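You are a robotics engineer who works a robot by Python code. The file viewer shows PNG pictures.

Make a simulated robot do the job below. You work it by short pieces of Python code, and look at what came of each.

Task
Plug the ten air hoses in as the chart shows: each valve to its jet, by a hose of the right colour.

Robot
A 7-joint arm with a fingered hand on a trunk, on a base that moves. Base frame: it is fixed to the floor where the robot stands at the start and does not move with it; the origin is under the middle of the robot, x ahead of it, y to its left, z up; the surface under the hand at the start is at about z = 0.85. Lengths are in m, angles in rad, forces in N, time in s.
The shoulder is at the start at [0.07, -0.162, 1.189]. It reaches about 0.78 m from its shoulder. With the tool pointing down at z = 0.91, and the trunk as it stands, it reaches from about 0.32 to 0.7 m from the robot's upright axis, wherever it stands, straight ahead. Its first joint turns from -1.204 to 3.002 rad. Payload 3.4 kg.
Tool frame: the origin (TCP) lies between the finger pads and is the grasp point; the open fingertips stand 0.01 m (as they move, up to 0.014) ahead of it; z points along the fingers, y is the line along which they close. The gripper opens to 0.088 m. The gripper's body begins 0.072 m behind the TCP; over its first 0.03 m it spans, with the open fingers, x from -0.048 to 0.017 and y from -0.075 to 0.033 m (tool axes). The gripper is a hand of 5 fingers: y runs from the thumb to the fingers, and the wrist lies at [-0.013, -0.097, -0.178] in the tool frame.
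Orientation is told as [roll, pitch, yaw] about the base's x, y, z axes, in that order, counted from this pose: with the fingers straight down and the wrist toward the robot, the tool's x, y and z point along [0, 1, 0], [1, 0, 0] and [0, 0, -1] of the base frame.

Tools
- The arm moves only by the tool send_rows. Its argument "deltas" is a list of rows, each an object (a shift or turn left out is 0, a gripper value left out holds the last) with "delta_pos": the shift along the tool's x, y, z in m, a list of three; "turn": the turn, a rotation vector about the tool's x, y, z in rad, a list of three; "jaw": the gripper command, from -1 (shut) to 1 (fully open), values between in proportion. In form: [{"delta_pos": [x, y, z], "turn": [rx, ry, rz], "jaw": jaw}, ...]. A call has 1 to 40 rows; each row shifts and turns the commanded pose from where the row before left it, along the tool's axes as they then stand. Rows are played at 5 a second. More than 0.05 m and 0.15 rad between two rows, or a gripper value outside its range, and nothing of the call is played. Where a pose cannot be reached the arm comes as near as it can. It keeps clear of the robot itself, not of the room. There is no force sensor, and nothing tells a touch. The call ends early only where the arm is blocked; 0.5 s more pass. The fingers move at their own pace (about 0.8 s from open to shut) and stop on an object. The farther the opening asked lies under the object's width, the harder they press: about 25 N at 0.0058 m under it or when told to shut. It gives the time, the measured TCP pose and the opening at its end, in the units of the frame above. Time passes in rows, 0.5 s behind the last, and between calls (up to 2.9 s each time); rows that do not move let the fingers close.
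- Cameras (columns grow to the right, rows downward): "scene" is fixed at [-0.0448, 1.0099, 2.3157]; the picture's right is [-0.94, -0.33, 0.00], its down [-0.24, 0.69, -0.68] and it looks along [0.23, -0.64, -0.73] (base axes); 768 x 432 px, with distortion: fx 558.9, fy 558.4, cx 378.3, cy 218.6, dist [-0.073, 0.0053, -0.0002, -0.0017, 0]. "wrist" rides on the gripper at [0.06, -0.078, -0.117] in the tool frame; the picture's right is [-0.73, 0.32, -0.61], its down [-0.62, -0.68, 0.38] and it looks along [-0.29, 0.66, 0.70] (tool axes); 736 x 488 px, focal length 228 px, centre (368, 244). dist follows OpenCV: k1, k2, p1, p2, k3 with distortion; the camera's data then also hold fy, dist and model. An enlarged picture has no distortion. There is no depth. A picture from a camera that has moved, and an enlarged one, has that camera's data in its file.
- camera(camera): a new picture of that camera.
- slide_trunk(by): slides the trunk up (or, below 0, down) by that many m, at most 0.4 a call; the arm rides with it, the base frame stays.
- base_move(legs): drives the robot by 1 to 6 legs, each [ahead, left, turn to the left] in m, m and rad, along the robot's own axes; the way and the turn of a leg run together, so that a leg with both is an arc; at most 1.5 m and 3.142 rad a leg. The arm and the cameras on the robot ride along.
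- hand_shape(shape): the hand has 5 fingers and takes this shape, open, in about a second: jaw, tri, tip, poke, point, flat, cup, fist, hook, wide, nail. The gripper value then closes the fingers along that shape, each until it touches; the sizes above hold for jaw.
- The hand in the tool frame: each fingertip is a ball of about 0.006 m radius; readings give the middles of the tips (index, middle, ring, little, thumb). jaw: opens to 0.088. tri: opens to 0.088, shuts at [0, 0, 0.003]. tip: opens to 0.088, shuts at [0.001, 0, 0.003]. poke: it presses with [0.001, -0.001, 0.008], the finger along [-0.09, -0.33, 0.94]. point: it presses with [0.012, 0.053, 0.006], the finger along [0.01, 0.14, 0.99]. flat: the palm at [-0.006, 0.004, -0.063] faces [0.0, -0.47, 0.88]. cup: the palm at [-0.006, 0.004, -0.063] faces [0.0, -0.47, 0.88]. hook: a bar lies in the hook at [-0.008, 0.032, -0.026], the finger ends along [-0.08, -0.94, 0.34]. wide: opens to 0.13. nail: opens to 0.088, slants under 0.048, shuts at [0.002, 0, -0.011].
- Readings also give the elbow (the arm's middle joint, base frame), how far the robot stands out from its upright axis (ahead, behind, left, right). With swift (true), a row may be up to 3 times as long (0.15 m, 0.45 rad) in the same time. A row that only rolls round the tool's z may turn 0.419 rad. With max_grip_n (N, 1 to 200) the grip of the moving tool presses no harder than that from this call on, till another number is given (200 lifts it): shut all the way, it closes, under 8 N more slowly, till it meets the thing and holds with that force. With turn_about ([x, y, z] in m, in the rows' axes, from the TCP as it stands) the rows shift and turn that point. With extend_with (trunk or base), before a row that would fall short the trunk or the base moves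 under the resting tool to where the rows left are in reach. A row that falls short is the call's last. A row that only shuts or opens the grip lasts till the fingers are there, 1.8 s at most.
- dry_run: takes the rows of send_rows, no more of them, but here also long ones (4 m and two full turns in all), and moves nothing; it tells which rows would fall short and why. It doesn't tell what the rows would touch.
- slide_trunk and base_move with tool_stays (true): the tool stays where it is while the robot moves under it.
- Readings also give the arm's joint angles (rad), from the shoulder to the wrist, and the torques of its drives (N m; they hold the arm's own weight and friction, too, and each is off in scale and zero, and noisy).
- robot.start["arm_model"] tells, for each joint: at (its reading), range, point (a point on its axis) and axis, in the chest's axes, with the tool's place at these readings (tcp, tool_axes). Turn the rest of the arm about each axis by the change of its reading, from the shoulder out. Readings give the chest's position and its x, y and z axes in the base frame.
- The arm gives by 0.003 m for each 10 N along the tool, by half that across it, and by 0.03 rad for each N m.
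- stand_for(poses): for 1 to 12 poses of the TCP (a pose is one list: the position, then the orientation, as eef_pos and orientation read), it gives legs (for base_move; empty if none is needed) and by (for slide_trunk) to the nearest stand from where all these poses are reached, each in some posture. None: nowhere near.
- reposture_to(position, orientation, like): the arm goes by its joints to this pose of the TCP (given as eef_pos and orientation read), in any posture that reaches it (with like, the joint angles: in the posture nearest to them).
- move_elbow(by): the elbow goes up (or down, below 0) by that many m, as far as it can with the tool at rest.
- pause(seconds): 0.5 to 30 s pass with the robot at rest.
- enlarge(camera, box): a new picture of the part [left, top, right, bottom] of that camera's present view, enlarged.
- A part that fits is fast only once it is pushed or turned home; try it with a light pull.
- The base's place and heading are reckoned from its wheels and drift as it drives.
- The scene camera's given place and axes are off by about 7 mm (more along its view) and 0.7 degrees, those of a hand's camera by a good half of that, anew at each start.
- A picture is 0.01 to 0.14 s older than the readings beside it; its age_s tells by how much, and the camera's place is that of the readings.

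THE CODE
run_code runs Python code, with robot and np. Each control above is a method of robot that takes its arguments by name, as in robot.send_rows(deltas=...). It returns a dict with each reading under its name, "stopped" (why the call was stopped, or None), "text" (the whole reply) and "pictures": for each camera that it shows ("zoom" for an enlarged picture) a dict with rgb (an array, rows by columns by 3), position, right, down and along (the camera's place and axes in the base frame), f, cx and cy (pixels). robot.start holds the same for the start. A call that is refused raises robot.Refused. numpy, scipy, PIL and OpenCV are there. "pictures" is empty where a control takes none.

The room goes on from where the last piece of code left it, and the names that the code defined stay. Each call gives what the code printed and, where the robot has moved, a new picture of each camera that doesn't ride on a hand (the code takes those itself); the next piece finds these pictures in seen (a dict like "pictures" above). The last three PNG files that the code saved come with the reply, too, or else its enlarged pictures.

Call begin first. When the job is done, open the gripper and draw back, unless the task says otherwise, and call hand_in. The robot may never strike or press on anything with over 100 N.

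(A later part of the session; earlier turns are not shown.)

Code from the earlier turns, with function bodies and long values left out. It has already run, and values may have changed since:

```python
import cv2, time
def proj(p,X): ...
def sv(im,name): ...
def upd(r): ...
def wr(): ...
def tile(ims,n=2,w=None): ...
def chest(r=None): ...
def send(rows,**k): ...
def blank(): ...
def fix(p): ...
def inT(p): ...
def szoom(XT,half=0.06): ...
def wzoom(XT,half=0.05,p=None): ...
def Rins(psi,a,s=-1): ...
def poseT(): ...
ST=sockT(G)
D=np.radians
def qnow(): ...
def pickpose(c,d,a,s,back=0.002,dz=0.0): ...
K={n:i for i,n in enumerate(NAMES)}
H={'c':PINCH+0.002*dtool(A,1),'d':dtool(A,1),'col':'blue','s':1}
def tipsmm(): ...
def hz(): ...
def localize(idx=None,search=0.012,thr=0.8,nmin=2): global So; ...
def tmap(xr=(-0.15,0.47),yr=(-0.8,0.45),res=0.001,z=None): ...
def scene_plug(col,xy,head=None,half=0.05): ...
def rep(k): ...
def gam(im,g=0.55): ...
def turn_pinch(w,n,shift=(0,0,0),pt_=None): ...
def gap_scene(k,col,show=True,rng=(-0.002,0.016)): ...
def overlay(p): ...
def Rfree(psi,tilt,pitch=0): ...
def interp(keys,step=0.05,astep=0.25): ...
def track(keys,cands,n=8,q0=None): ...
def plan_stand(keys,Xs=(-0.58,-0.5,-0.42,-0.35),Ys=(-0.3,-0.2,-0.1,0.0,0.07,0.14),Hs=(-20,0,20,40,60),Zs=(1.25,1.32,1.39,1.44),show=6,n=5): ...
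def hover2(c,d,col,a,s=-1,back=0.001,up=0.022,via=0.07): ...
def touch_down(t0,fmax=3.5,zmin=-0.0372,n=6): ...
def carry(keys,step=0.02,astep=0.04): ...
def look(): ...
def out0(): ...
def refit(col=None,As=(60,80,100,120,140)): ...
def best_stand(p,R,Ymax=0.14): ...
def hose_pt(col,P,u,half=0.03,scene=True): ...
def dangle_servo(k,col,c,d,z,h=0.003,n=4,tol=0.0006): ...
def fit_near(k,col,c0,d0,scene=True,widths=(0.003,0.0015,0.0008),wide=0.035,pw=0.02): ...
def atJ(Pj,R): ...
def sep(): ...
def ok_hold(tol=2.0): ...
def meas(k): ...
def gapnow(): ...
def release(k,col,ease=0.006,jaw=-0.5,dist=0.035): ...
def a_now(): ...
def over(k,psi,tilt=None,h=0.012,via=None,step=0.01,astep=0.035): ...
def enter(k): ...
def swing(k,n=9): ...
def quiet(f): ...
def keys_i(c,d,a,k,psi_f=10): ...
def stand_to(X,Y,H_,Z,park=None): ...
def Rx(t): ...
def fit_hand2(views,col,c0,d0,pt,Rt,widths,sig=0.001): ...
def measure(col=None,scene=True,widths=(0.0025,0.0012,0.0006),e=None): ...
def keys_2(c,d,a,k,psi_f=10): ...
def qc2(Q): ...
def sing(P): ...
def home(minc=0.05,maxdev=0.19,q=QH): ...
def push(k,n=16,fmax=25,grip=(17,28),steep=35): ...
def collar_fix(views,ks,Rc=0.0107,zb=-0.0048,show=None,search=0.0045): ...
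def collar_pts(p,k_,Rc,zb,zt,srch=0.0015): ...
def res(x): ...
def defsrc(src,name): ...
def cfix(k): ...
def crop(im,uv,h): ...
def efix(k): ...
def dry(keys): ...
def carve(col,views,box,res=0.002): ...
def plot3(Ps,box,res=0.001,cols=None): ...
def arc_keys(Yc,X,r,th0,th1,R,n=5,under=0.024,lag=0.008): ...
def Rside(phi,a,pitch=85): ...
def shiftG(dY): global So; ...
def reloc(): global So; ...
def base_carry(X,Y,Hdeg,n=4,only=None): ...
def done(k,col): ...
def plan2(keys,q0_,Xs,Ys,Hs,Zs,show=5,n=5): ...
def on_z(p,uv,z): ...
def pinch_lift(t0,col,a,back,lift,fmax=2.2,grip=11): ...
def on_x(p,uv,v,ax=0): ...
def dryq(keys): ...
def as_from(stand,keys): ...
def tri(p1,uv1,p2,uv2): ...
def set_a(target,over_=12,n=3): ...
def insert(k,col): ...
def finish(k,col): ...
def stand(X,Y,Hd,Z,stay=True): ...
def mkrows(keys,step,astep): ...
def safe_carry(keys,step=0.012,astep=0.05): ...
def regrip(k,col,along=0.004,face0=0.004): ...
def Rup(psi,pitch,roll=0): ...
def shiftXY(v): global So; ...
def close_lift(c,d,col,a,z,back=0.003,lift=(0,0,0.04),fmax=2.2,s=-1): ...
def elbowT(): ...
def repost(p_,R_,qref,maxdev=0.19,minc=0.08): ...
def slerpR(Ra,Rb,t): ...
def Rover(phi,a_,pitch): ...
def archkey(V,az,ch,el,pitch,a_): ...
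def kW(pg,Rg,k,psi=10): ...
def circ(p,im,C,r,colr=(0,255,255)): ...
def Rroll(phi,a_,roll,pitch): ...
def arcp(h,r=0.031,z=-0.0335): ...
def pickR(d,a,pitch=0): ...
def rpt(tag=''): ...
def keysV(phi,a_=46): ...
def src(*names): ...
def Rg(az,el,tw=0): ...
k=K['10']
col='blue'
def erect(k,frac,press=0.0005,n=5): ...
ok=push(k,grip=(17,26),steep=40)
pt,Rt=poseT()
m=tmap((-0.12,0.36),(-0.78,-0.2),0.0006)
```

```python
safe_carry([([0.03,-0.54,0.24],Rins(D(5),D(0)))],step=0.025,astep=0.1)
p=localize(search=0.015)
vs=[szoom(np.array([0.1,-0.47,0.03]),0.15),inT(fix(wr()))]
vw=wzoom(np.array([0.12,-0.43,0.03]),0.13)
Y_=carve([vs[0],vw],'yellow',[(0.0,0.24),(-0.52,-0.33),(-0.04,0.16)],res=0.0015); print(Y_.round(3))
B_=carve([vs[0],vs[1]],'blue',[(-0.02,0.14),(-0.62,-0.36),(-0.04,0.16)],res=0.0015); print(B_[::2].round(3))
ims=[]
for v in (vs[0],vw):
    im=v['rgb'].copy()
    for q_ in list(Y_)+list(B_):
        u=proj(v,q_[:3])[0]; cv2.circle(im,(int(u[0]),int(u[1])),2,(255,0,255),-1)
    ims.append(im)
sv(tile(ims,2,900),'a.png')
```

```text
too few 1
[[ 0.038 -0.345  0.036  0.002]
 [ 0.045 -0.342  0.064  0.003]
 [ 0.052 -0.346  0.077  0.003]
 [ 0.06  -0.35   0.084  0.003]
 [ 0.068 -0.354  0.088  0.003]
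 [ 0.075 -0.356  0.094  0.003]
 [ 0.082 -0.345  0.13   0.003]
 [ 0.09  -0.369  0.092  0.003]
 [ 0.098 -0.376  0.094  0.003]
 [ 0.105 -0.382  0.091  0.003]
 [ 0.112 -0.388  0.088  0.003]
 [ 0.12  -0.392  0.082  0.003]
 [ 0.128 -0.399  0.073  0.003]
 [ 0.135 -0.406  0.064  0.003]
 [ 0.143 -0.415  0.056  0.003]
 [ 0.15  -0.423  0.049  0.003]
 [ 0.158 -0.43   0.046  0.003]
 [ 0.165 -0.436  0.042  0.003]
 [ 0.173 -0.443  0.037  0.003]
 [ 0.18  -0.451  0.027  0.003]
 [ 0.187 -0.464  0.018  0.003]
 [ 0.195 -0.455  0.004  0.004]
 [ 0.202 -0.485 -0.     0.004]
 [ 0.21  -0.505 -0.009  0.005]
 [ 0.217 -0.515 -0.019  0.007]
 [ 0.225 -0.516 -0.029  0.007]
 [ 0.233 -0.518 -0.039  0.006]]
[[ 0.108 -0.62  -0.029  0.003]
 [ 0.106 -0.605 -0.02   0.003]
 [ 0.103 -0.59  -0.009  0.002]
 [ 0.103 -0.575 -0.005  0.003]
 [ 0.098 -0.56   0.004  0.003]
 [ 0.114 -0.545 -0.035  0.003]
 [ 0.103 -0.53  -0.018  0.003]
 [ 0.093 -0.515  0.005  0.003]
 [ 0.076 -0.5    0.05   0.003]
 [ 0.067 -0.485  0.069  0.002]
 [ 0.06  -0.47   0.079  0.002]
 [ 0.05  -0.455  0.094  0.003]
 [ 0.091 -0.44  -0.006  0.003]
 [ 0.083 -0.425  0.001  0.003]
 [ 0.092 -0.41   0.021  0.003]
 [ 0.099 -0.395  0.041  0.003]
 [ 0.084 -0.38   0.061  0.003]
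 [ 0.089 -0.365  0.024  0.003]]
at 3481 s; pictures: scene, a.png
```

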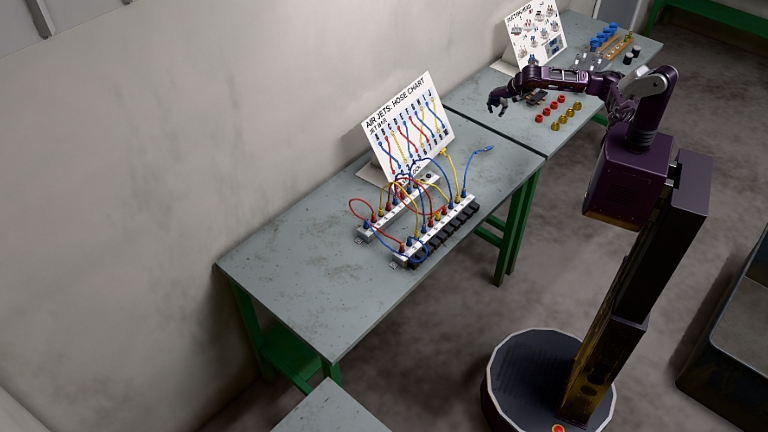

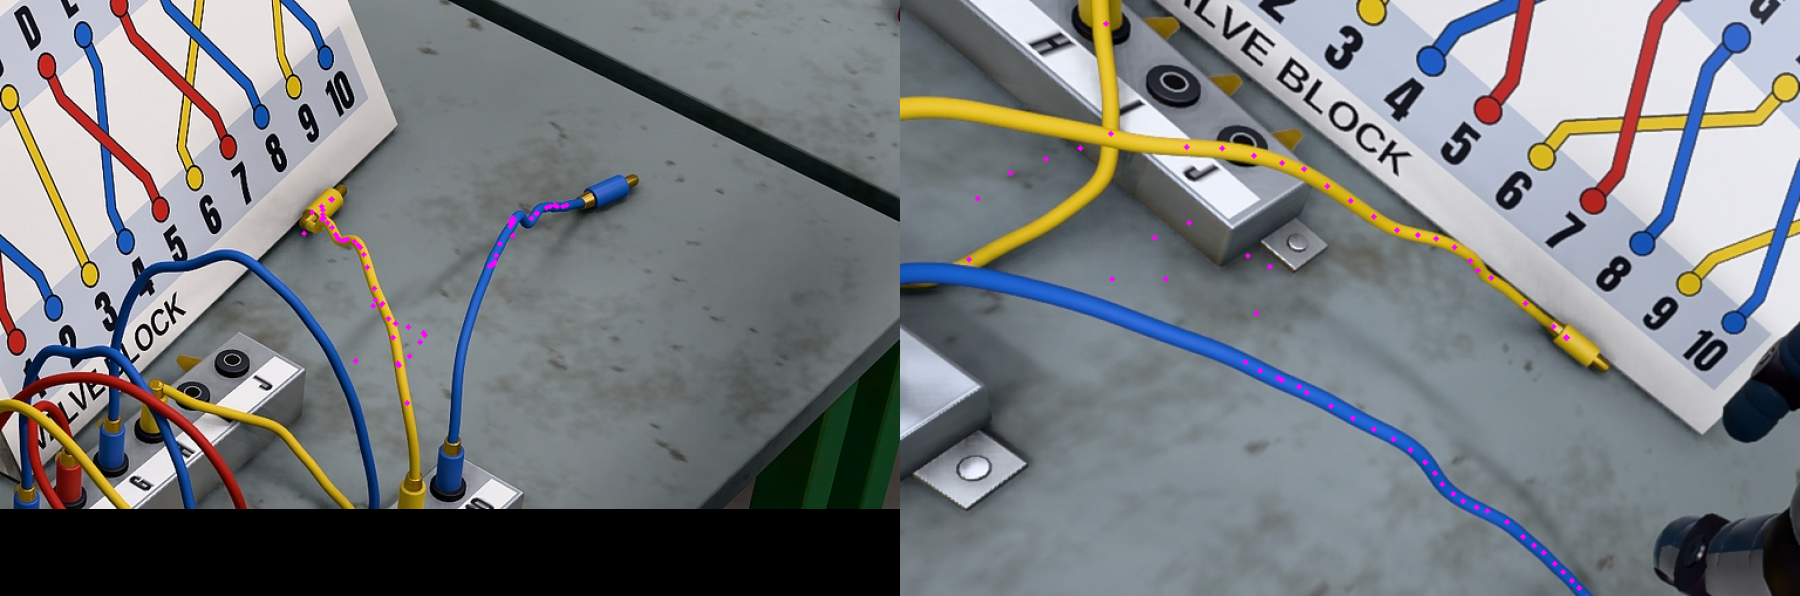

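```python
Rv=lambda ps,tl=0: Rins(D(ps),D(tl))
keysY=[([0.19,-0.468,0.07],Rv(30)),([0.19,-0.468,0.01],Rv(30)),([0.15,-0.44,0.15],Rv(35)),([0.08,-0.45,0.2],Rv(25)),([0.0,-0.47,0.2],Rv(0)),([-0.03,-0.56,0.09],Rv(-8)),([-0.03,-0.54,0.03],Rv(-8))]
b,Q=plan2(keysY,qnow(),(-0.5,-0.45,-0.4,-0.36),(-0.5,-0.43,-0.36,-0.29),(0,15,30),(1.33,1.38,1.43),show=5)
c,d,hs=scene_plug('blue',(0.102,-0.66),D(-105))
pg,Rg_=pickpose(c,d,D(57),-1,0.003)
keysB=[(pg+[0,0,0.08],Rg_),(pg,Rg_),([0.18,-0.49,0.06],Rins(D(0),D(0))),([0.17,-0.42,0.12],Rins(0,D(30))),([0.165,-0.34,0.14],Rins(0,D(50))),(ST[K['I']]+[0,0,0.03],Rins(0,D(54))),(ST[K['I']]+[0,0,0.02],Rins(0,D(33)))]
b,Q=plan2(keysB,qnow(),(-0.5,-0.45,-0.4,-0.36),(-0.5,-0.43,-0.36,-0.29),(-15,0,15,30),(1.33,1.38,1.43),show=5)
blank()
```

```text
[-0.45 -0.29] 0 1.33 score 5.09 worst 3.72 [ 0.93  0.5  -0.88  0.96  1.12 -0.88 -0.31] [ 1.06  1.14 -1.84  2.03  0.22 -0.95  1.66]
[-0.4  -0.29] 0 1.43 score 5.44 worst 4.26 [ 0.77  0.53 -1.02  0.95  1.17 -0.62 -0.32] [ 0.52  1.05 -1.53  1.83 -0.11 -0.86  1.74]
[-0.5  -0.36] 15 1.33 score 5.58 worst 3.97 [ 0.9   0.62 -0.8   0.9   1.09 -0.85 -0.22] [ 1.03  1.21 -1.83  2.03  0.23 -1.05  1.83]
[-0.5  -0.43] 15 1.33 score 5.96 worst 4.26 [ 0.94  0.49 -0.84  0.9   0.94 -0.86 -0.06] [ 1.21  0.98 -2.03  2.04  0.28 -1.21  1.99]
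[-0.5 -0.5] 15 1.33 score 5.97 worst 4.04 [ 0.99  0.33 -0.87  0.79  0.84 -0.85  0.04] [ 1.34  0.71 -2.18  1.99  0.4  -1.29  2.18]
scene plug [ 0.1019 -0.657  -0.0381] [-0.279 -0.96   0.   ] 0.29
[-0.45 -0.29] 30 1.43 score 1.22 worst 0.81 [ 0.16  1.13 -0.88  1.2   0.24 -0.98  1.31] [ 0.24  0.62 -0.41  1.01  1.1  -0.32  0.4 ]
[-0.4  -0.29] 15 1.43 score 1.28 worst 0.96 [ 0.3   0.96 -0.9   1.35  0.07 -1.14  1.15] [ 0.37  0.52 -0.74  1.12  0.74 -0.33  0.77]
[-0.5  -0.29] 30 1.38 score 1.33 worst 0.88 [ 0.26  1.14 -0.76  1.16  0.33 -1.01  1.06] [ 0.4   0.69 -0.48  0.97  1.17 -0.42  0.4 ]
[-0.45 -0.29] 15 1.38 score 1.47 worst 1.13 [ 0.45  0.97 -0.88  1.32  0.18 -1.18  0.98] [ 0.56  0.58 -0.87  1.1   0.88 -0.4   0.78]
[-0.36 -0.29] 0 1.43 score 1.50 worst 1.18 [ 0.42  0.75 -0.97  1.39 -0.05 -1.21  0.99] [ 0.57  0.4  -1.19  1.12  0.52 -0.3   1.13]
at 3481 s; pictures: n.png
```

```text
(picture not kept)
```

```python
keysY=[([0.187,-0.466,0.07],Rv(18,20)),([0.187,-0.466,0.012],Rv(18,20)),([0.15,-0.44,0.15],Rv(22,25)),([0.08,-0.45,0.19],Rv(18,30)),([0.0,-0.47,0.19],Rv(5,25)),([-0.03,-0.56,0.09],Rv(-5,20)),([-0.03,-0.54,0.03],Rv(-5,20))]
b,Q=plan2(keysY,qnow(),(-0.5,-0.45,-0.4),(-0.43,-0.36,-0.29,-0.22),(0,15,30,45),(1.33,1.38,1.43),show=6)
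b,Q=plan2(keysY,qnow(),(-0.45,),(-0.31,),(28,),(1.42,),show=6); print(Q.round(2))
blank()
```

```text
[-0.45 -0.36] 0 1.33 score 3.16 worst 2.18 [ 0.9   0.39 -0.8   0.89  1.21 -0.87 -0.07] [ 0.54  1.11 -1.25  2.01  0.26 -0.69  1.55]
[-0.45 -0.43] 0 1.33 score 3.38 worst 2.35 [ 0.91  0.27 -0.85  0.91  1.07 -0.85  0.11] [ 0.79  0.95 -1.57  2.05  0.13 -0.88  1.8 ]
[-0.5  -0.43] 15 1.33 score 3.66 worst 2.46 [ 0.9   0.5  -0.72  0.8   1.2  -0.82 -0.01] [ 0.47  1.16 -1.19  2.01  0.16 -0.79  1.8 ]
[-0.4  -0.29] 0 1.38 score 4.01 worst 2.97 [ 0.75  0.59 -0.84  1.01  1.39 -0.77 -0.2 ] [-0.2   1.04 -0.49  1.88  0.47 -0.47  1.  ]
[-0.45 -0.43] 15 1.38 score 4.41 worst 3.29 [ 0.72  0.6  -0.81  1.04  1.15 -0.69  0.17] [-0.15  0.92 -0.57  1.99  0.05 -0.77  1.49]
[-0.4  -0.36] 0 1.38 score 4.56 worst 3.48 [ 0.75  0.5  -0.88  1.1   1.18 -0.75  0.05] [ 0.04  1.01 -0.85  1.98  0.11 -0.64  1.41]
[-0.45 -0.31] 28 1.42 score 30.02 worst 20.00 [ 0.41  0.95 -0.64  0.87  1.88 -0.58 -0.47] [-0.61  0.36  0.55  1.69  0.94 -0.66  0.02]
[[ 0.41  0.95 -0.64  0.87  1.88 -0.58 -0.47]
 [ 0.43  0.81 -0.49  0.67  1.83 -0.65 -0.65]
 [ 0.62  0.65 -0.31  0.21  1.81 -0.75 -1.04]
 [ 0.3   0.82 -0.27  0.87  1.61 -0.72 -0.49]
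 [ 0.21  0.99 -0.37  1.14  1.68 -0.67 -0.27]
 [ 0.1   1.06 -0.24  1.35  1.61 -0.73 -0.11]
 [-0.18  1.1   0.    1.56  1.57 -0.7   0.04]
 [-0.45  1.06  0.28  1.74  1.52 -0.73  0.15]
 [-0.65  0.91  0.48  1.96  1.22 -0.78  0.4 ]
 [-0.73  0.7   0.6   2.15  0.99 -0.9   0.52]
 [-0.78  0.64  0.6   2.08  0.97 -0.82  0.44]
 [-0.75  0.51  0.63  1.98  0.97 -0.81  0.29]
 [-0.7   0.41  0.67  1.87  0.98 -0.79  0.12]
 [-0.66  0.38  0.61  1.79  0.95 -0.73  0.08]
 [-0.61  0.36  0.55  1.69  0.94 -0.66  0.02]]
at 3481 s; pictures: n.png
```

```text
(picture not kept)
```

```python
print([j['range'] for j in robot.start['arm_model']['joints']] if isinstance(robot.start['arm_model'],dict) and 'joints' in robot.start['arm_model'] else robot.start['arm_model'])
keysY=[([0.187,-0.466,0.07],Rv(10,20)),([0.187,-0.466,0.012],Rv(10,20)),([0.15,-0.44,0.15],Rv(12,28)),([0.08,-0.45,0.19],Rv(8,35)),([0.0,-0.47,0.19],Rv(0,35)),([-0.03,-0.56,0.09],Rv(-5,20)),([-0.03,-0.54,0.03],Rv(-5,20))]
b,Q=plan2(keysY,qnow(),(-0.48,-0.44,-0.4),(-0.55,-0.48,-0.42,-0.36,-0.29),(-15,0,15,30),(1.33,1.38,1.43),show=6); print(Q.round(2))
blank()
```

```text
{'at': [0.06074, 1.83242, 0.23771, 2.03854, -1.53083, 1.15192, -2.57733], 'range': [[-1.15192, 2.96706], [-0.40143, 2.56563], [-2.56563, 2.56563], [0.03491, 2.51327], [-2.86234, 2.86234], [-1.41372, 1.41372], [-3.00197, 3.00197]], 'point': [[0.0699, -0.0923, 0.0002], [0.0699, -0.1589, 0.0004], [0.0685, -0.2483, 0.0245], [0.0923, -0.4554, 0.089], [0.1761, -0.4382, 0.1108], [0.3289, -0.3512, 0.1353], [0.362, -0.3513, 0.0914]], 'axis': [[0.0, -1.0, 0.0023], [-0.9982, -0.0001, -0.0608], [-0.0157, -0.9654, 0.2604], [-0.2922, 0.2535, 0.9222], [0.8606, 0.4902, 0.1379], [-0.4285, 0.8434, -0.3243], [0.6016, -0.0015, -0.7988]], 'slides': [False, False, False, False, False, False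, False], 'tcp': [0.4257, -0.339, -0.0426], 'tool_axes': [[-0.0015, 1.0, -0.0031], [1.0, 0.0015, -0.0003], [-0.0003, -0.0031, -1.0]]}
[-0.4  -0.36] 0 1.43 score 2.14 worst 1.55 [ 0.71  0.44 -0.94  0.98  1.09 -0.58  0.19] [-0.17  0.74 -0.52  1.78  0.28 -0.56  0.94]
[-0.4  -0.29] -15 1.33 score 2.21 worst 1.51 [ 0.89  0.3  -0.88  1.01  1.12 -0.89  0.05] [ 0.43  1.01 -1.03  1.95  0.6  -0.64  0.97]
[-0.44 -0.36] 0 1.38 score 2.21 worst 1.51 [ 0.81  0.38 -0.85  0.9   1.1  -0.72  0.12] [ 0.01  0.85 -0.62  1.87  0.37 -0.69  1.03]
[-0.4  -0.42] 0 1.43 score 2.34 worst 1.70 [ 0.72  0.33 -0.97  0.98  0.89 -0.59  0.39] [-0.02  0.71 -0.78  1.82  0.02 -0.68  1.26]
[-0.44 -0.42] 0 1.38 score 2.37 worst 1.62 [ 0.83  0.28 -0.89  0.91  0.94 -0.71  0.29] [ 0.35  0.87 -1.12  1.91  0.1  -0.78  1.51]
[-0.44 -0.48] 15 1.43 score 2.43 worst 1.73 [ 0.69  0.45 -0.88  0.95  0.83 -0.56  0.53] [-0.16  0.63 -0.54  1.82 -0.06 -0.76  1.32]
[[ 0.71  0.44 -0.94  0.98  1.09 -0.58  0.19]
 [ 0.74  0.39 -1.05  0.8   1.28 -0.47  0.02]
 [ 0.76  0.27 -1.05  0.53  1.59 -0.42 -0.35]
 [ 0.72  0.46 -1.06  0.97  1.23 -0.5   0.16]
 [ 0.77  0.59 -1.17  1.23  1.16 -0.53  0.42]
 [ 0.85  0.69 -1.25  1.43  1.14 -0.55  0.61]
 [ 0.85  0.83 -1.3   1.65  1.03 -0.51  0.86]
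 [ 0.76  0.94 -1.23  1.84  0.92 -0.52  1.02]
 [ 0.52  1.   -1.04  2.02  0.69 -0.6   1.2 ]
 [ 0.26  1.05 -0.84  2.18  0.5  -0.66  1.33]
 [ 0.1   1.04 -0.74  2.13  0.44 -0.66  1.26]
 [-0.04  1.01 -0.63  2.07  0.38 -0.65  1.19]
 [-0.16  0.95 -0.53  1.99  0.32 -0.64  1.1 ]
 [-0.19  0.82 -0.49  1.89  0.32 -0.62  0.97]
 [-0.17  0.74 -0.52  1.78  0.28 -0.56  0.94]]
at 3481 s; pictures: n.png
```

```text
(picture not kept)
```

```python
stand(-0.42,-0.38,0,1.40); rpt()
safe_carry([([0.14,-0.46,0.17],Rv(8,20))],step=0.025,astep=0.1)
p=localize(search=0.02); p=localize(); rpt()
w_=inT(fix(wr())); im=w_['rgb'].copy()
for n_ in ('10','I','J','9'):
    u=proj(w_,ST[K[n_]])[0]; cv2.circle(im,(int(round(u[0])),int(round(u[1]))),2,(255,0,255),-1)
sv(tile([szoom(np.array([0.14,-0.47,0.05]),0.16)['rgb'],im],2,900),'a.png')
```

```text
base [-0.422 -0.379 -0.005] None
chest 1.402 [ 0.85  0.95 -1.06  2.25  0.63 -1.42  1.06] [ 0.032 -0.537  0.238]
 0 [ 0.85  0.95 -1.06  2.25  0.63 -1.42  1.06] [-0.195 -0.784  0.387] [ 0.032 -0.537  0.238] 0.0358
localized ['I', 'J'] res 0.04 shift [ 1.8 -3.   1.7] turn [-1.1  0.4  3.7]
localized ['I', 'J'] res 0.03 shift [-0.  -0.   1.7] turn [-1.   0.4  0.4]
 0 [ 0.86  0.66 -1.1   1.6   0.83 -0.88  0.86] [-0.145 -0.714  0.348] [ 0.138 -0.458  0.171] 0.0358
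at 3491 s; pictures: scene, a.png
```

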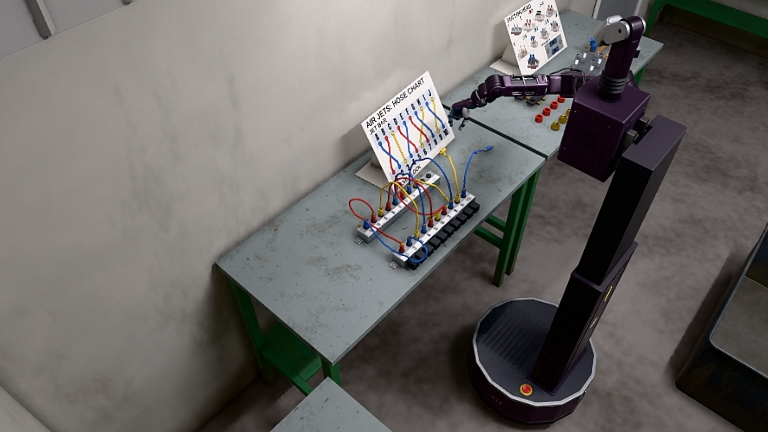

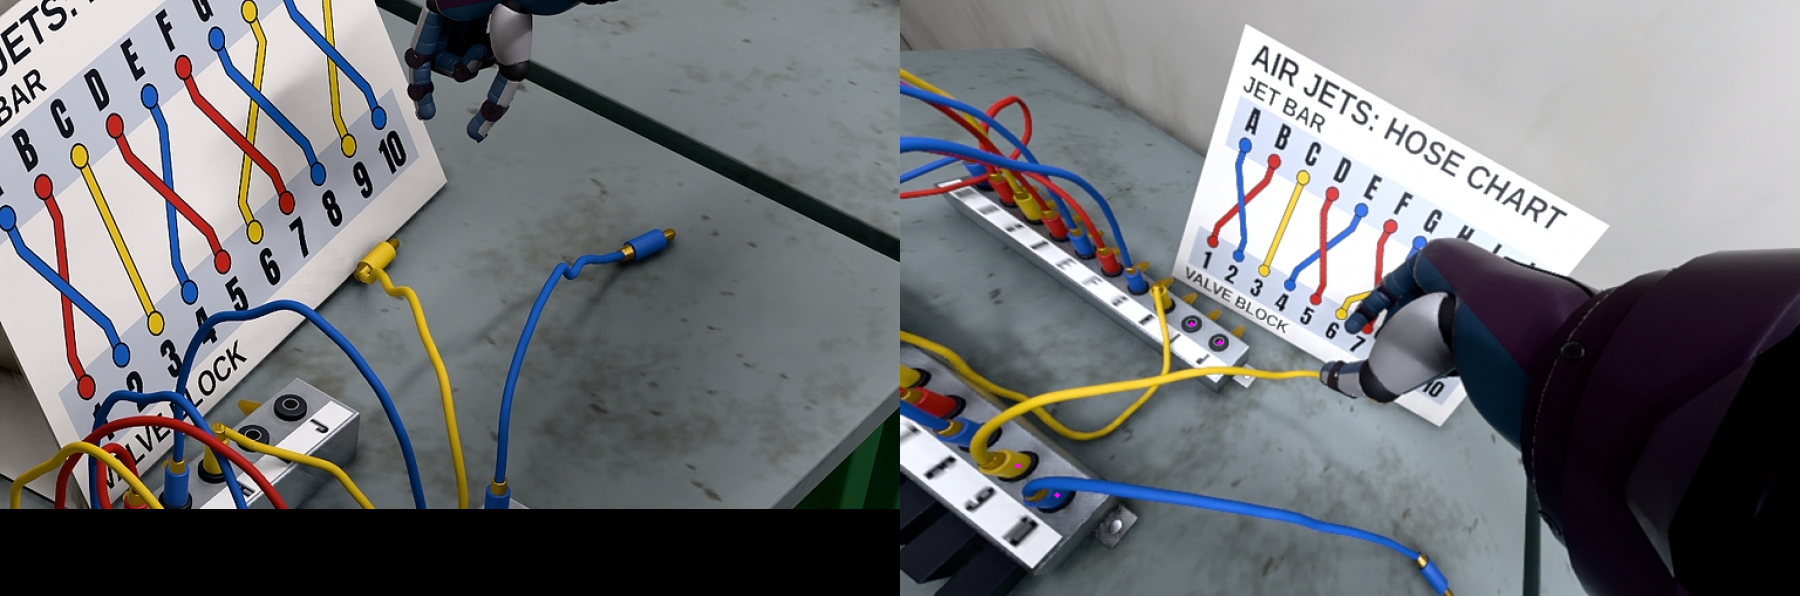

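```python
safe_carry([([0.178,-0.468,0.062],Rv(10,20))],step=0.015,astep=0.1)
vs=[szoom(np.array([0.185,-0.465,0.015]),0.06),wzoom(np.array([0.185,-0.46,0.015]),0.06)]
Y_=carve(vs,'yellow',[(0.15,0.225),(-0.505,-0.425),(-0.03,0.06)],res=0.001); print(Y_.round(4))
ims=[]
for v in vs:
    im=v['rgb'].copy()
    for q_ in list(Y_):
        u=proj(v,q_[:3])[0]; cv2.circle(im,(int(u[0]),int(u[1])),2,(255,0,255),-1)
    ims.append(im)
sv(tile(ims,2,900),'a.png')
```

```text
[[ 0.1901 -0.475   0.002   0.0017]
 [ 0.1845 -0.465   0.0179  0.0019]
 [ 0.1831 -0.46    0.0162  0.0029]
 [ 0.1809 -0.455   0.0205  0.003 ]
 [ 0.1776 -0.45    0.0253  0.003 ]
 [ 0.1712 -0.445   0.0323  0.0029]
 [ 0.166  -0.44    0.0365  0.0028]
 [ 0.1607 -0.435   0.0393  0.0029]
 [ 0.1551 -0.43    0.0418  0.003 ]
 [ 0.1501 -0.425   0.0441  0.0026]]
at 3493 s; pictures: scene, a.png
```

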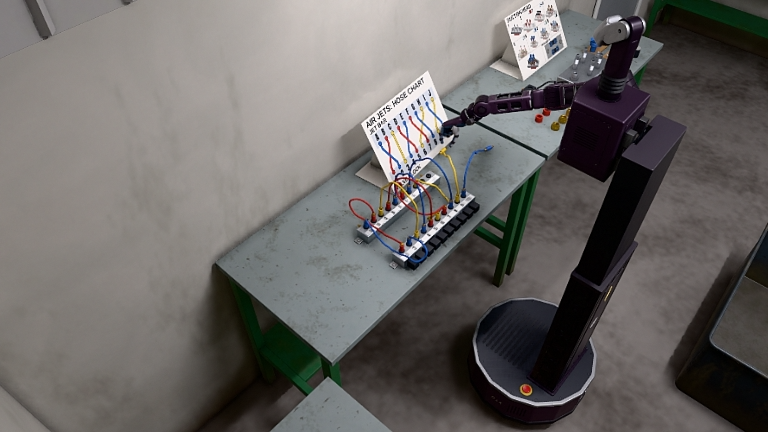

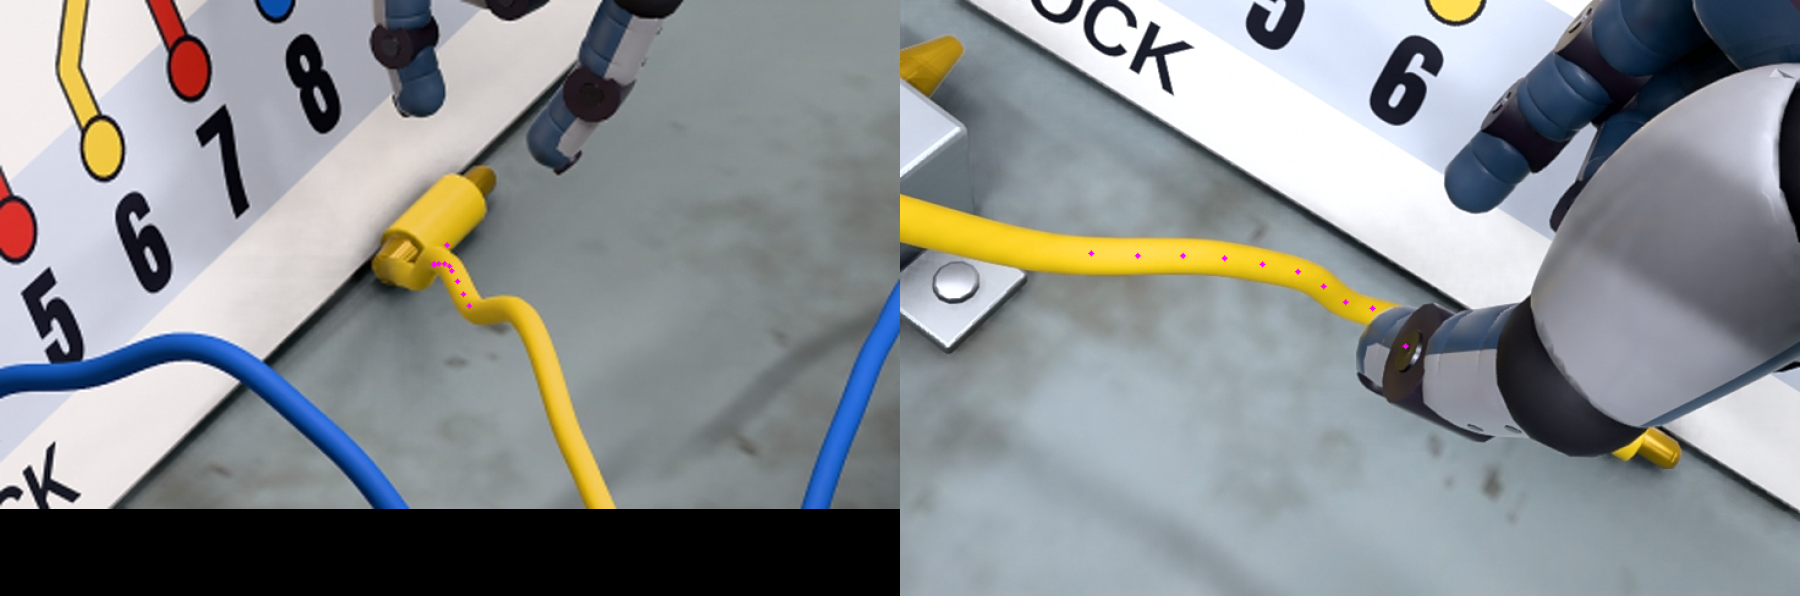

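```python
R_=Rv(14,24); P=np.array([0.1855,-0.466,0.011]); tg=P-R_@np.array([0.001,-0.001,0.001])
safe_carry([(tg-0.025*R_[:,2],R_),(tg,R_)],step=0.007,astep=0.05)
ims=[szoom(P,0.04)['rgb'],hz()['rgb']]
send([{'jaw':-1},{}],max_grip_n=11); print(tipsmm(),sep())
ims+=[szoom(P,0.04)['rgb'],hz()['rgb']]
sv(tile(ims,2,800),'a.png')
```

```text
[[1.4, 5.8, 4.2], [-7.4, -2.5, -43.3], [1.2, -7.6, 3.9]] 0.013404849868610987
at 3498 s; pictures: scene, a.png
```

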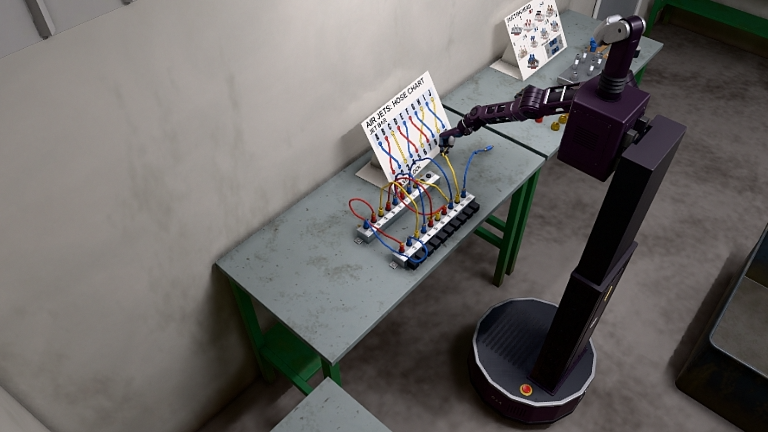

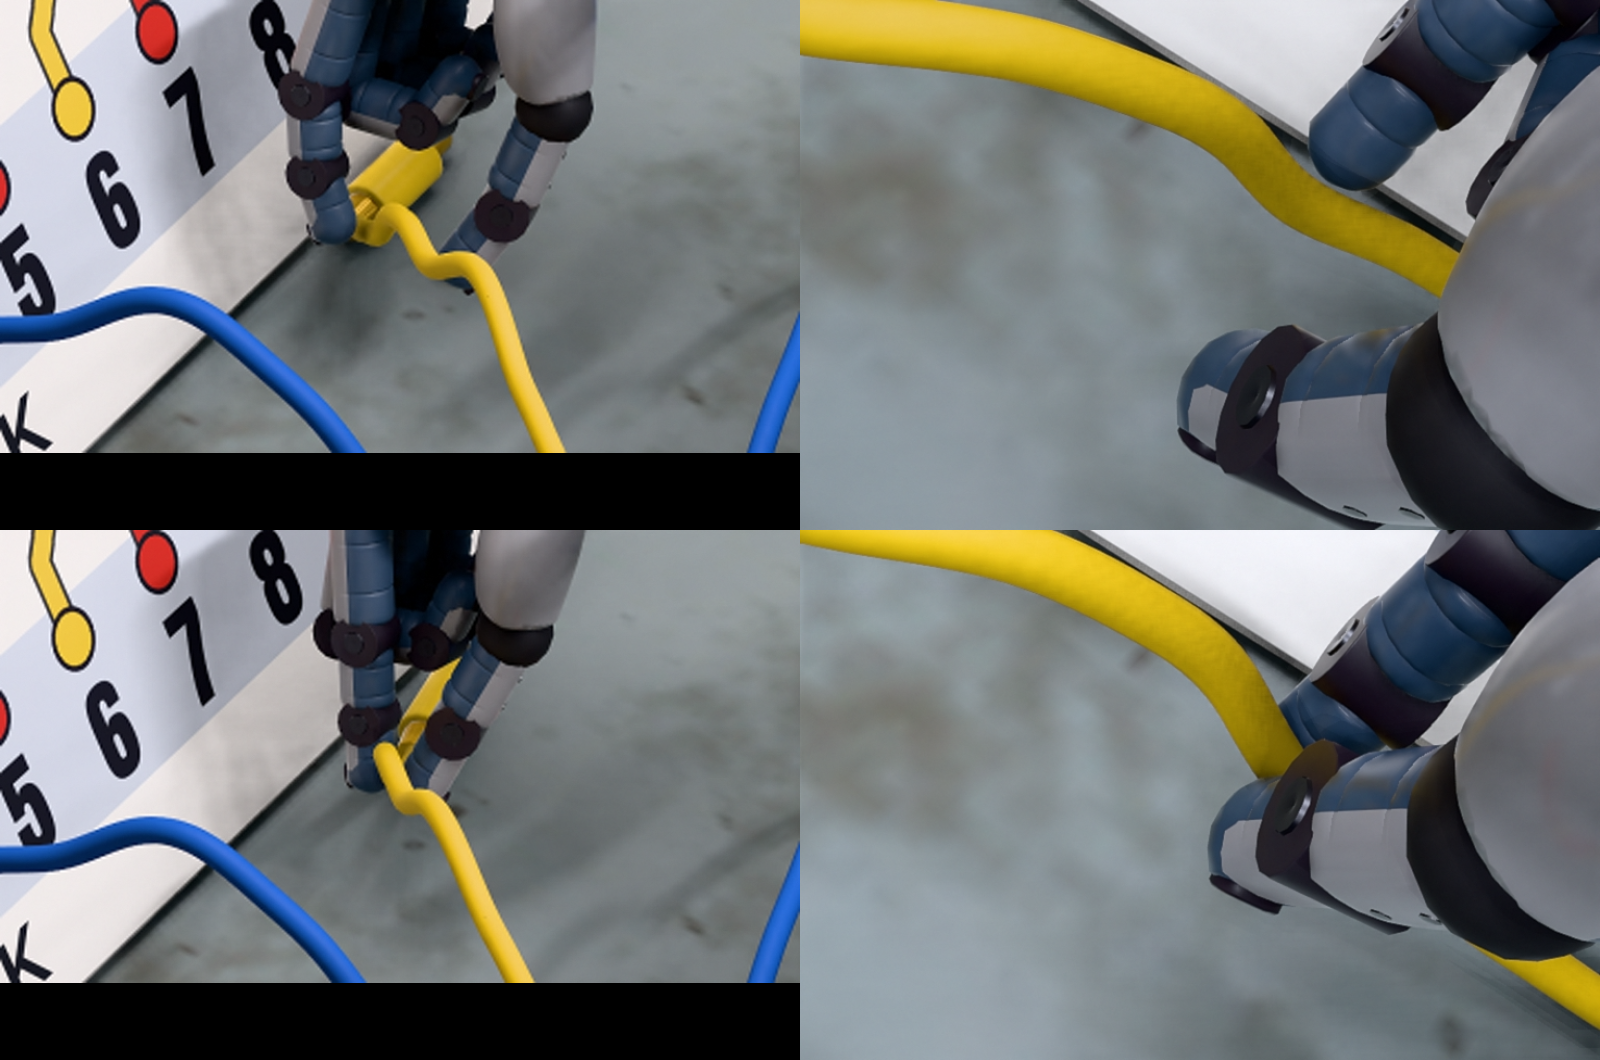

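```python
safe_carry([([0.175,-0.462,0.04],Rv(14,24)),([0.16,-0.45,0.10],Rv(14,25))],step=0.008,astep=0.05); print(sep())
ims=[szoom(np.array([0.15,-0.47,0.06]),0.12)['rgb'],wr()['rgb']]
if sep()>0.0122:
    safe_carry([([0.13,-0.445,0.165],Rv(14,28))],step=0.01,astep=0.05); print(sep())
    ims+=[szoom(np.array([0.12,-0.47,0.08]),0.14)['rgb'],wr()['rgb']]
sv(tile(ims,2,800),'a.png')
```

```text
Traceback (most recent call last):
  File "code559", line 1, in <module>
    safe_carry([([0.175,-0.462,0.04],Rv(14,24)),([0.16,-0.45,0.10],Rv(14,25))],step=0.008,astep=0.05); print(sep())
    ~~~~~~~~~~^^^^^^^^^^^^^^^^^^^^^^^^^^^^^^^^^^^^^^^^^^^^^^^^^^^^^^^^^^^^^^^^^^^^^^^^^^^^^^^^^^^^^^^
  File "code268", line 10, in safe_carry
    if 'every row is in reach' not in t: raise RuntimeError('part %d: '%(i//40)+t[:250])
                                         ^^^^^^^^^^^^^^^^^^^^^^^^^^^^^^^^^^^^^^^^^^^^^^^
RuntimeError: part 0: would fall short: row 1, 2, 3, 4, 5, 6, 7, 8, 9, 10, 11, 12 (row 1: joint 4 at its end (1 is at the shoulder); short by 0.004 m and 0.0 rad; another posture of the arm reaches the last pose; with extend_with the robot looks for a place from which the
at 3498 s; pictures: scene
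```

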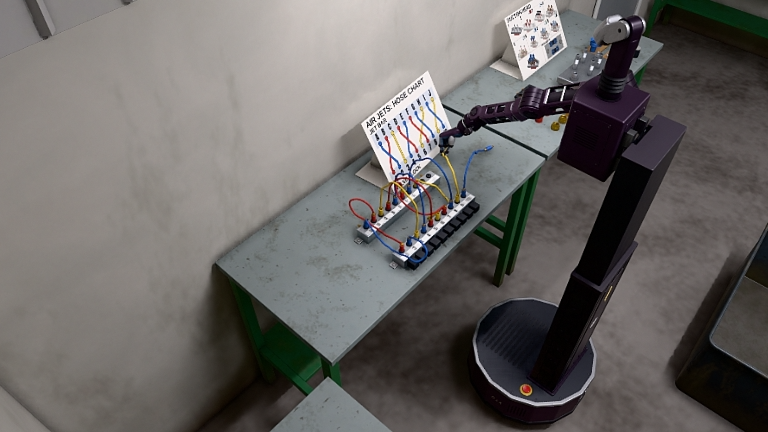

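```python
rpt(); print(chest()[0])
r=upd(robot.slide_trunk(by=-0.04,tool_stays=True)); print(r['stopped']); rpt()
dry([([0.175,-0.462,0.04],Rv(14,24)),([0.16,-0.45,0.10],Rv(14,25))])
sv(tile([szoom(np.array([0.18,-0.47,0.02]),0.06)['rgb'],hz()['rgb']],2,800),'a.png')
```

```text
0 [ 0.89  0.07 -0.6   0.13  1.54 -0.61 -0.8 ] [-0.096 -0.55   0.331] [ 0.184 -0.464  0.011] 0.0134
[-0.2608 -0.3132  1.4017]
None
 0 [ 0.89  0.07 -0.6   0.13  1.54 -0.61 -0.8 ] [-0.096 -0.55   0.331] [ 0.184 -0.464  0.011] 0.0137
2 rows every row is in reach
fingertips at the last pose, as now be
at 3499 s; pictures: scene, a.png
```

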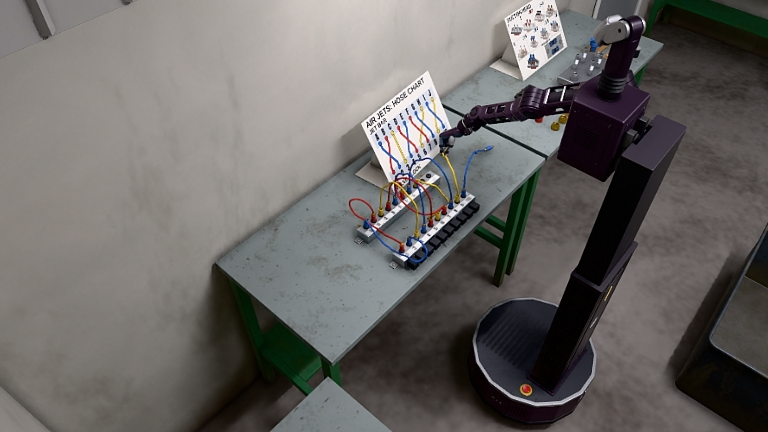

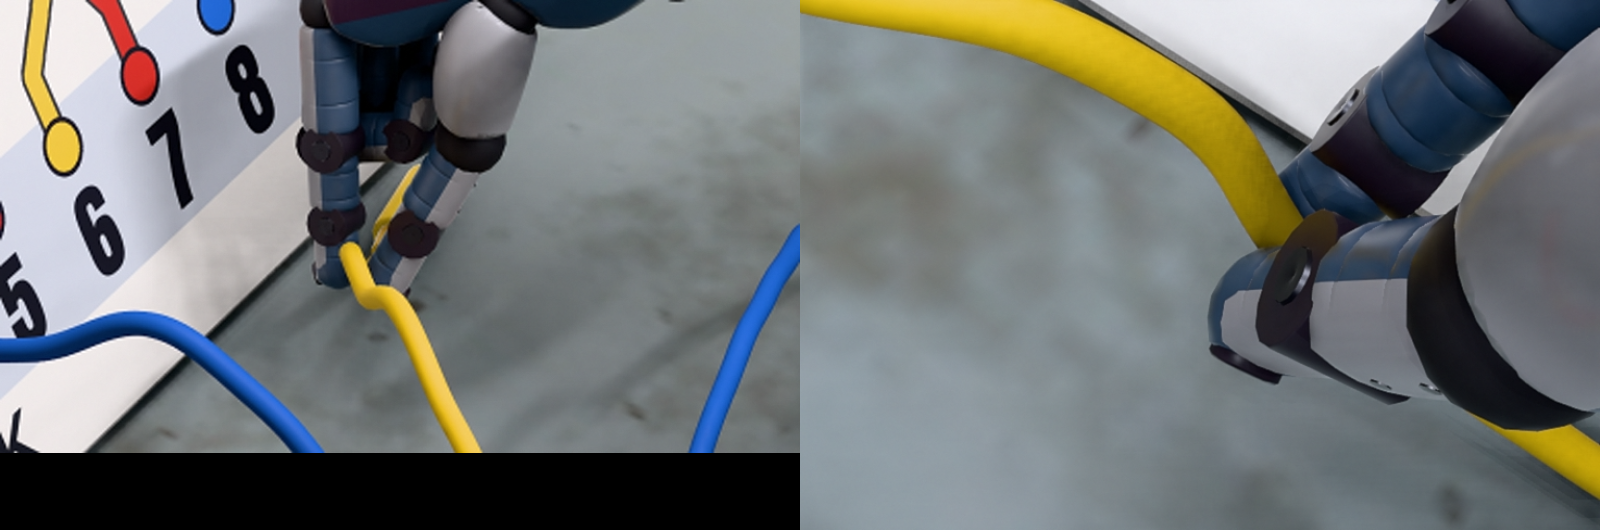

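```python
print(r['text'][:200])
for st in (0.012,0.016,0.032):
    rows=mkrows([([0.175,-0.462,0.04],Rv(14,24))],st,0.05)+[]
    t=robot.dry_run(deltas=rows)['text']; print(st,len(rows),t[:120])
    if 'every row is in reach' in t: break
if 'every row is in reach' in t:
    send(rows); rpt()
    safe_carry([([0.16,-0.45,0.10],Rv(14,25))],step=0.01,astep=0.05); rpt()
sv(tile([szoom(np.array([0.15,-0.47,0.06]),0.12)['rgb'],wr()['rgb']],2,800),'a.png')
```

```text
time_s: 3499.0
eef_pos: [0.2485, -0.6475, 0.9063]
orientation: [0.418, 0.0, -0.202]
grip_width: 0.0002
shape: tip
fingertips: [[0.0004, 0.0061, 0.0041], [-0.0069, -0.0018, -0.0491], [-0.021, -0.0037, 
0.012 3 every row is in reach
fingertips at the last pose, as now bent (base frame): [[0.247, -0.64, 0.932], [0.233, -0.667, 0.9
 0 [ 0.71  0.3  -0.79  0.81  1.21 -0.65 -0.11] [-0.139 -0.617  0.291] [ 0.175 -0.463  0.039] 0.0137
 0 [ 0.67  0.44 -0.79  1.22  1.02 -0.78  0.26] [-0.155 -0.656  0.293] [ 0.159 -0.448  0.101] 0.0137
at 3503 s; pictures: scene, a.png
```

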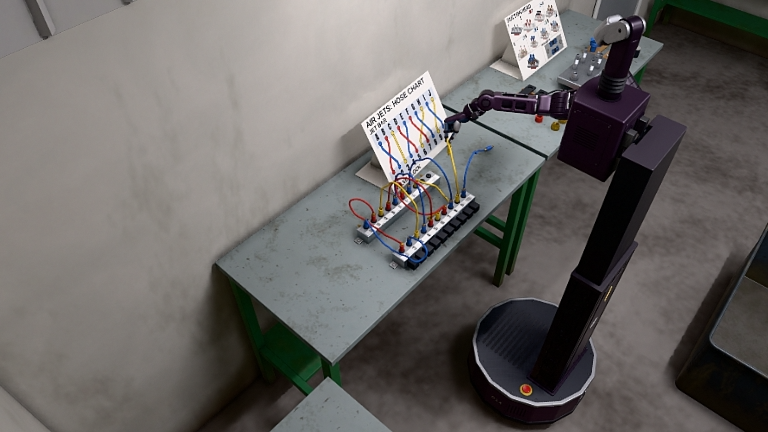

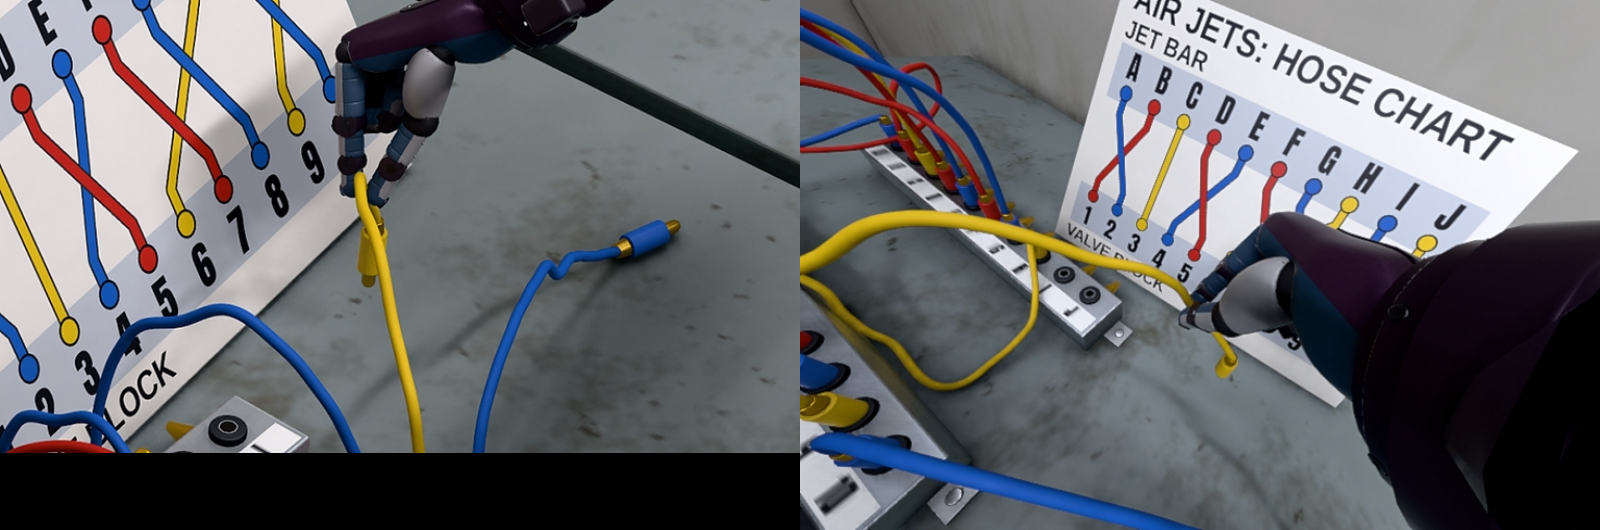

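```python
safe_carry([([0.13,-0.45,0.18],Rv(14,30)),([0.08,-0.465,0.21],Rv(8,35))],step=0.01,astep=0.05); print(sep())
ims=[szoom(np.array([0.08,-0.47,0.1]),0.16)['rgb'],wr()['rgb']]
if sep()>0.0122:
    safe_carry([([0.02,-0.48,0.21],Rv(0,35)),([-0.02,-0.5,0.19],Rv(-5,33))],step=0.01,astep=0.05); rpt()
    ims+=[szoom(np.array([0.02,-0.5,0.08]),0.16)['rgb'],wr()['rgb']]
sv(tile(ims,2,800),'a.png')
```

```text
0.01372479508043745
 0 [ 0.05  0.9  -0.48  2.29  0.54 -0.95  1.19] [-0.319 -0.775  0.302] [-0.023 -0.499  0.187] 0.0137
at 3512 s; pictures: scene, a.png
```

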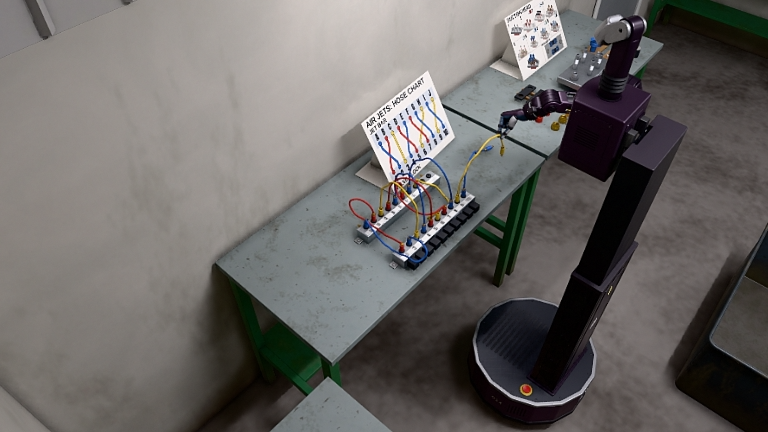

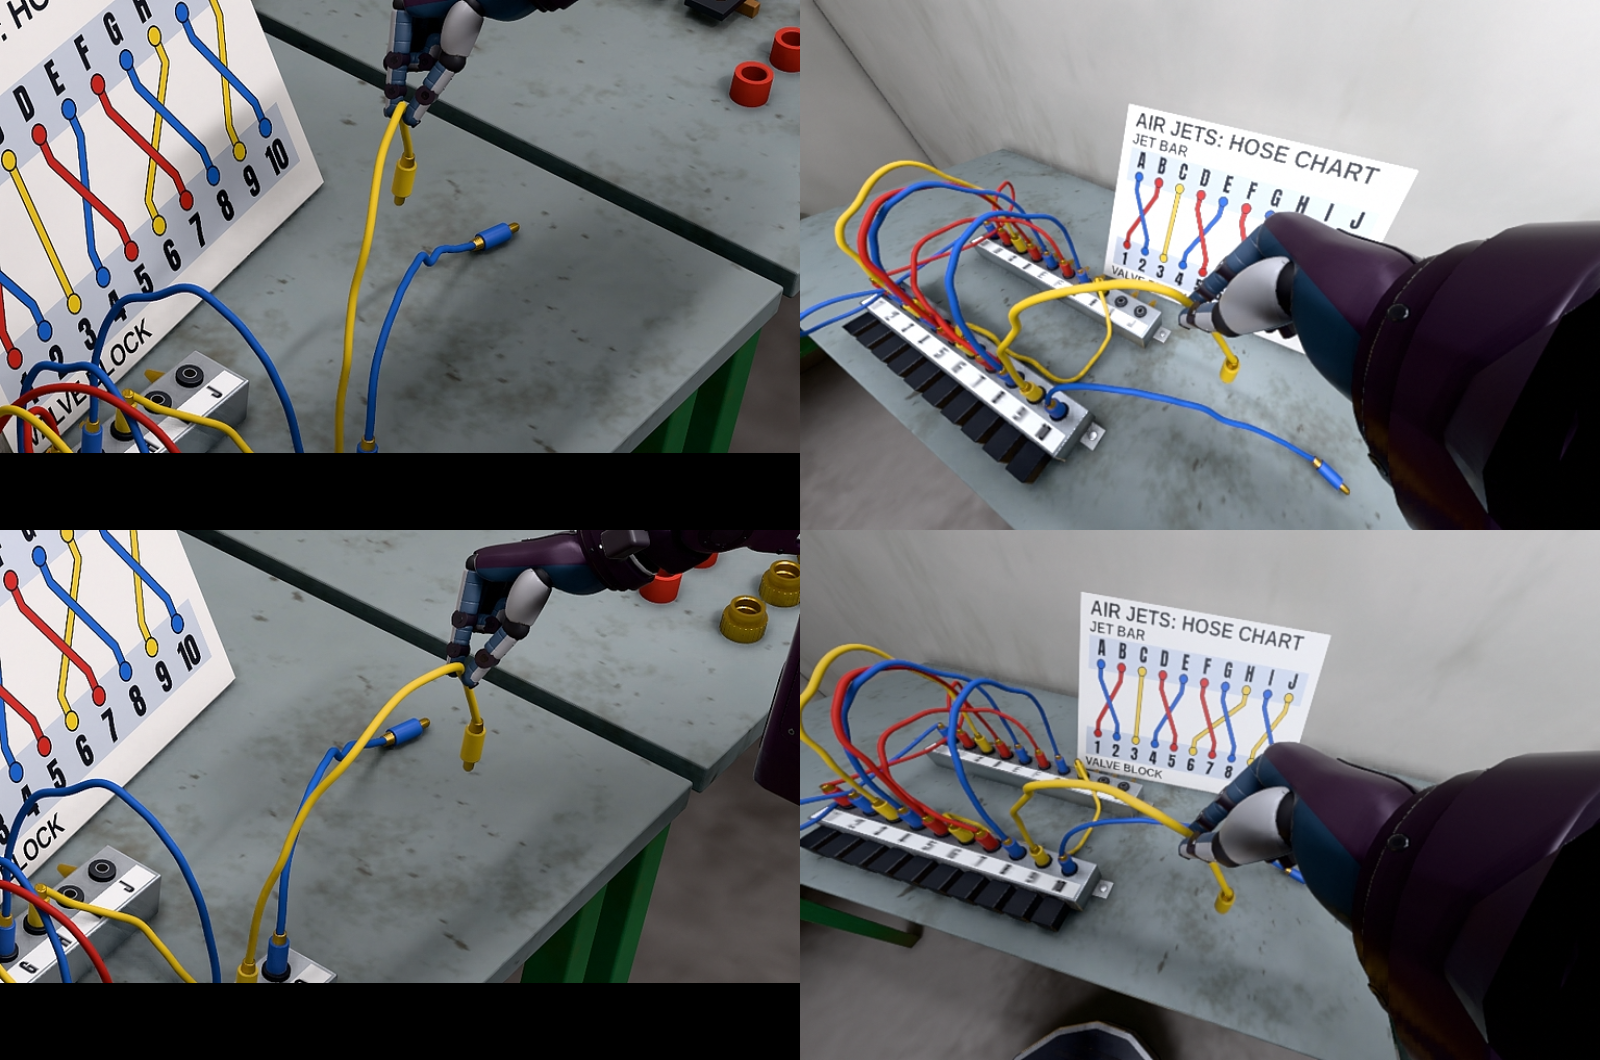

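```python
safe_carry([([-0.025,-0.54,0.14],Rv(-6,28)),([-0.028,-0.566,0.085],Rv(-7,24)),([-0.028,-0.56,0.062],Rv(-7,22))],step=0.008,astep=0.05); print(sep())
ims=[szoom(np.array([0.0,-0.55,0.02]),0.13)['rgb'],wr()['rgb']]
safe_carry([([-0.028,-0.54,0.042],Rv(-7,20)),([-0.028,-0.525,0.015],Rv(-7,15))],step=0.006,astep=0.05); rpt()
ims+=[szoom(np.array([0.0,-0.55,0.02]),0.13)['rgb'],wr()['rgb']]
sv(tile(ims,2,800),'a.png')
```

```text
0.01372479508043745
 0 [-0.04  0.63 -0.61  1.84  0.09 -0.82  1.04] [-0.342 -0.713  0.251] [-0.028 -0.525  0.014] 0.0137
at 3520 s; pictures: scene, a.png
```

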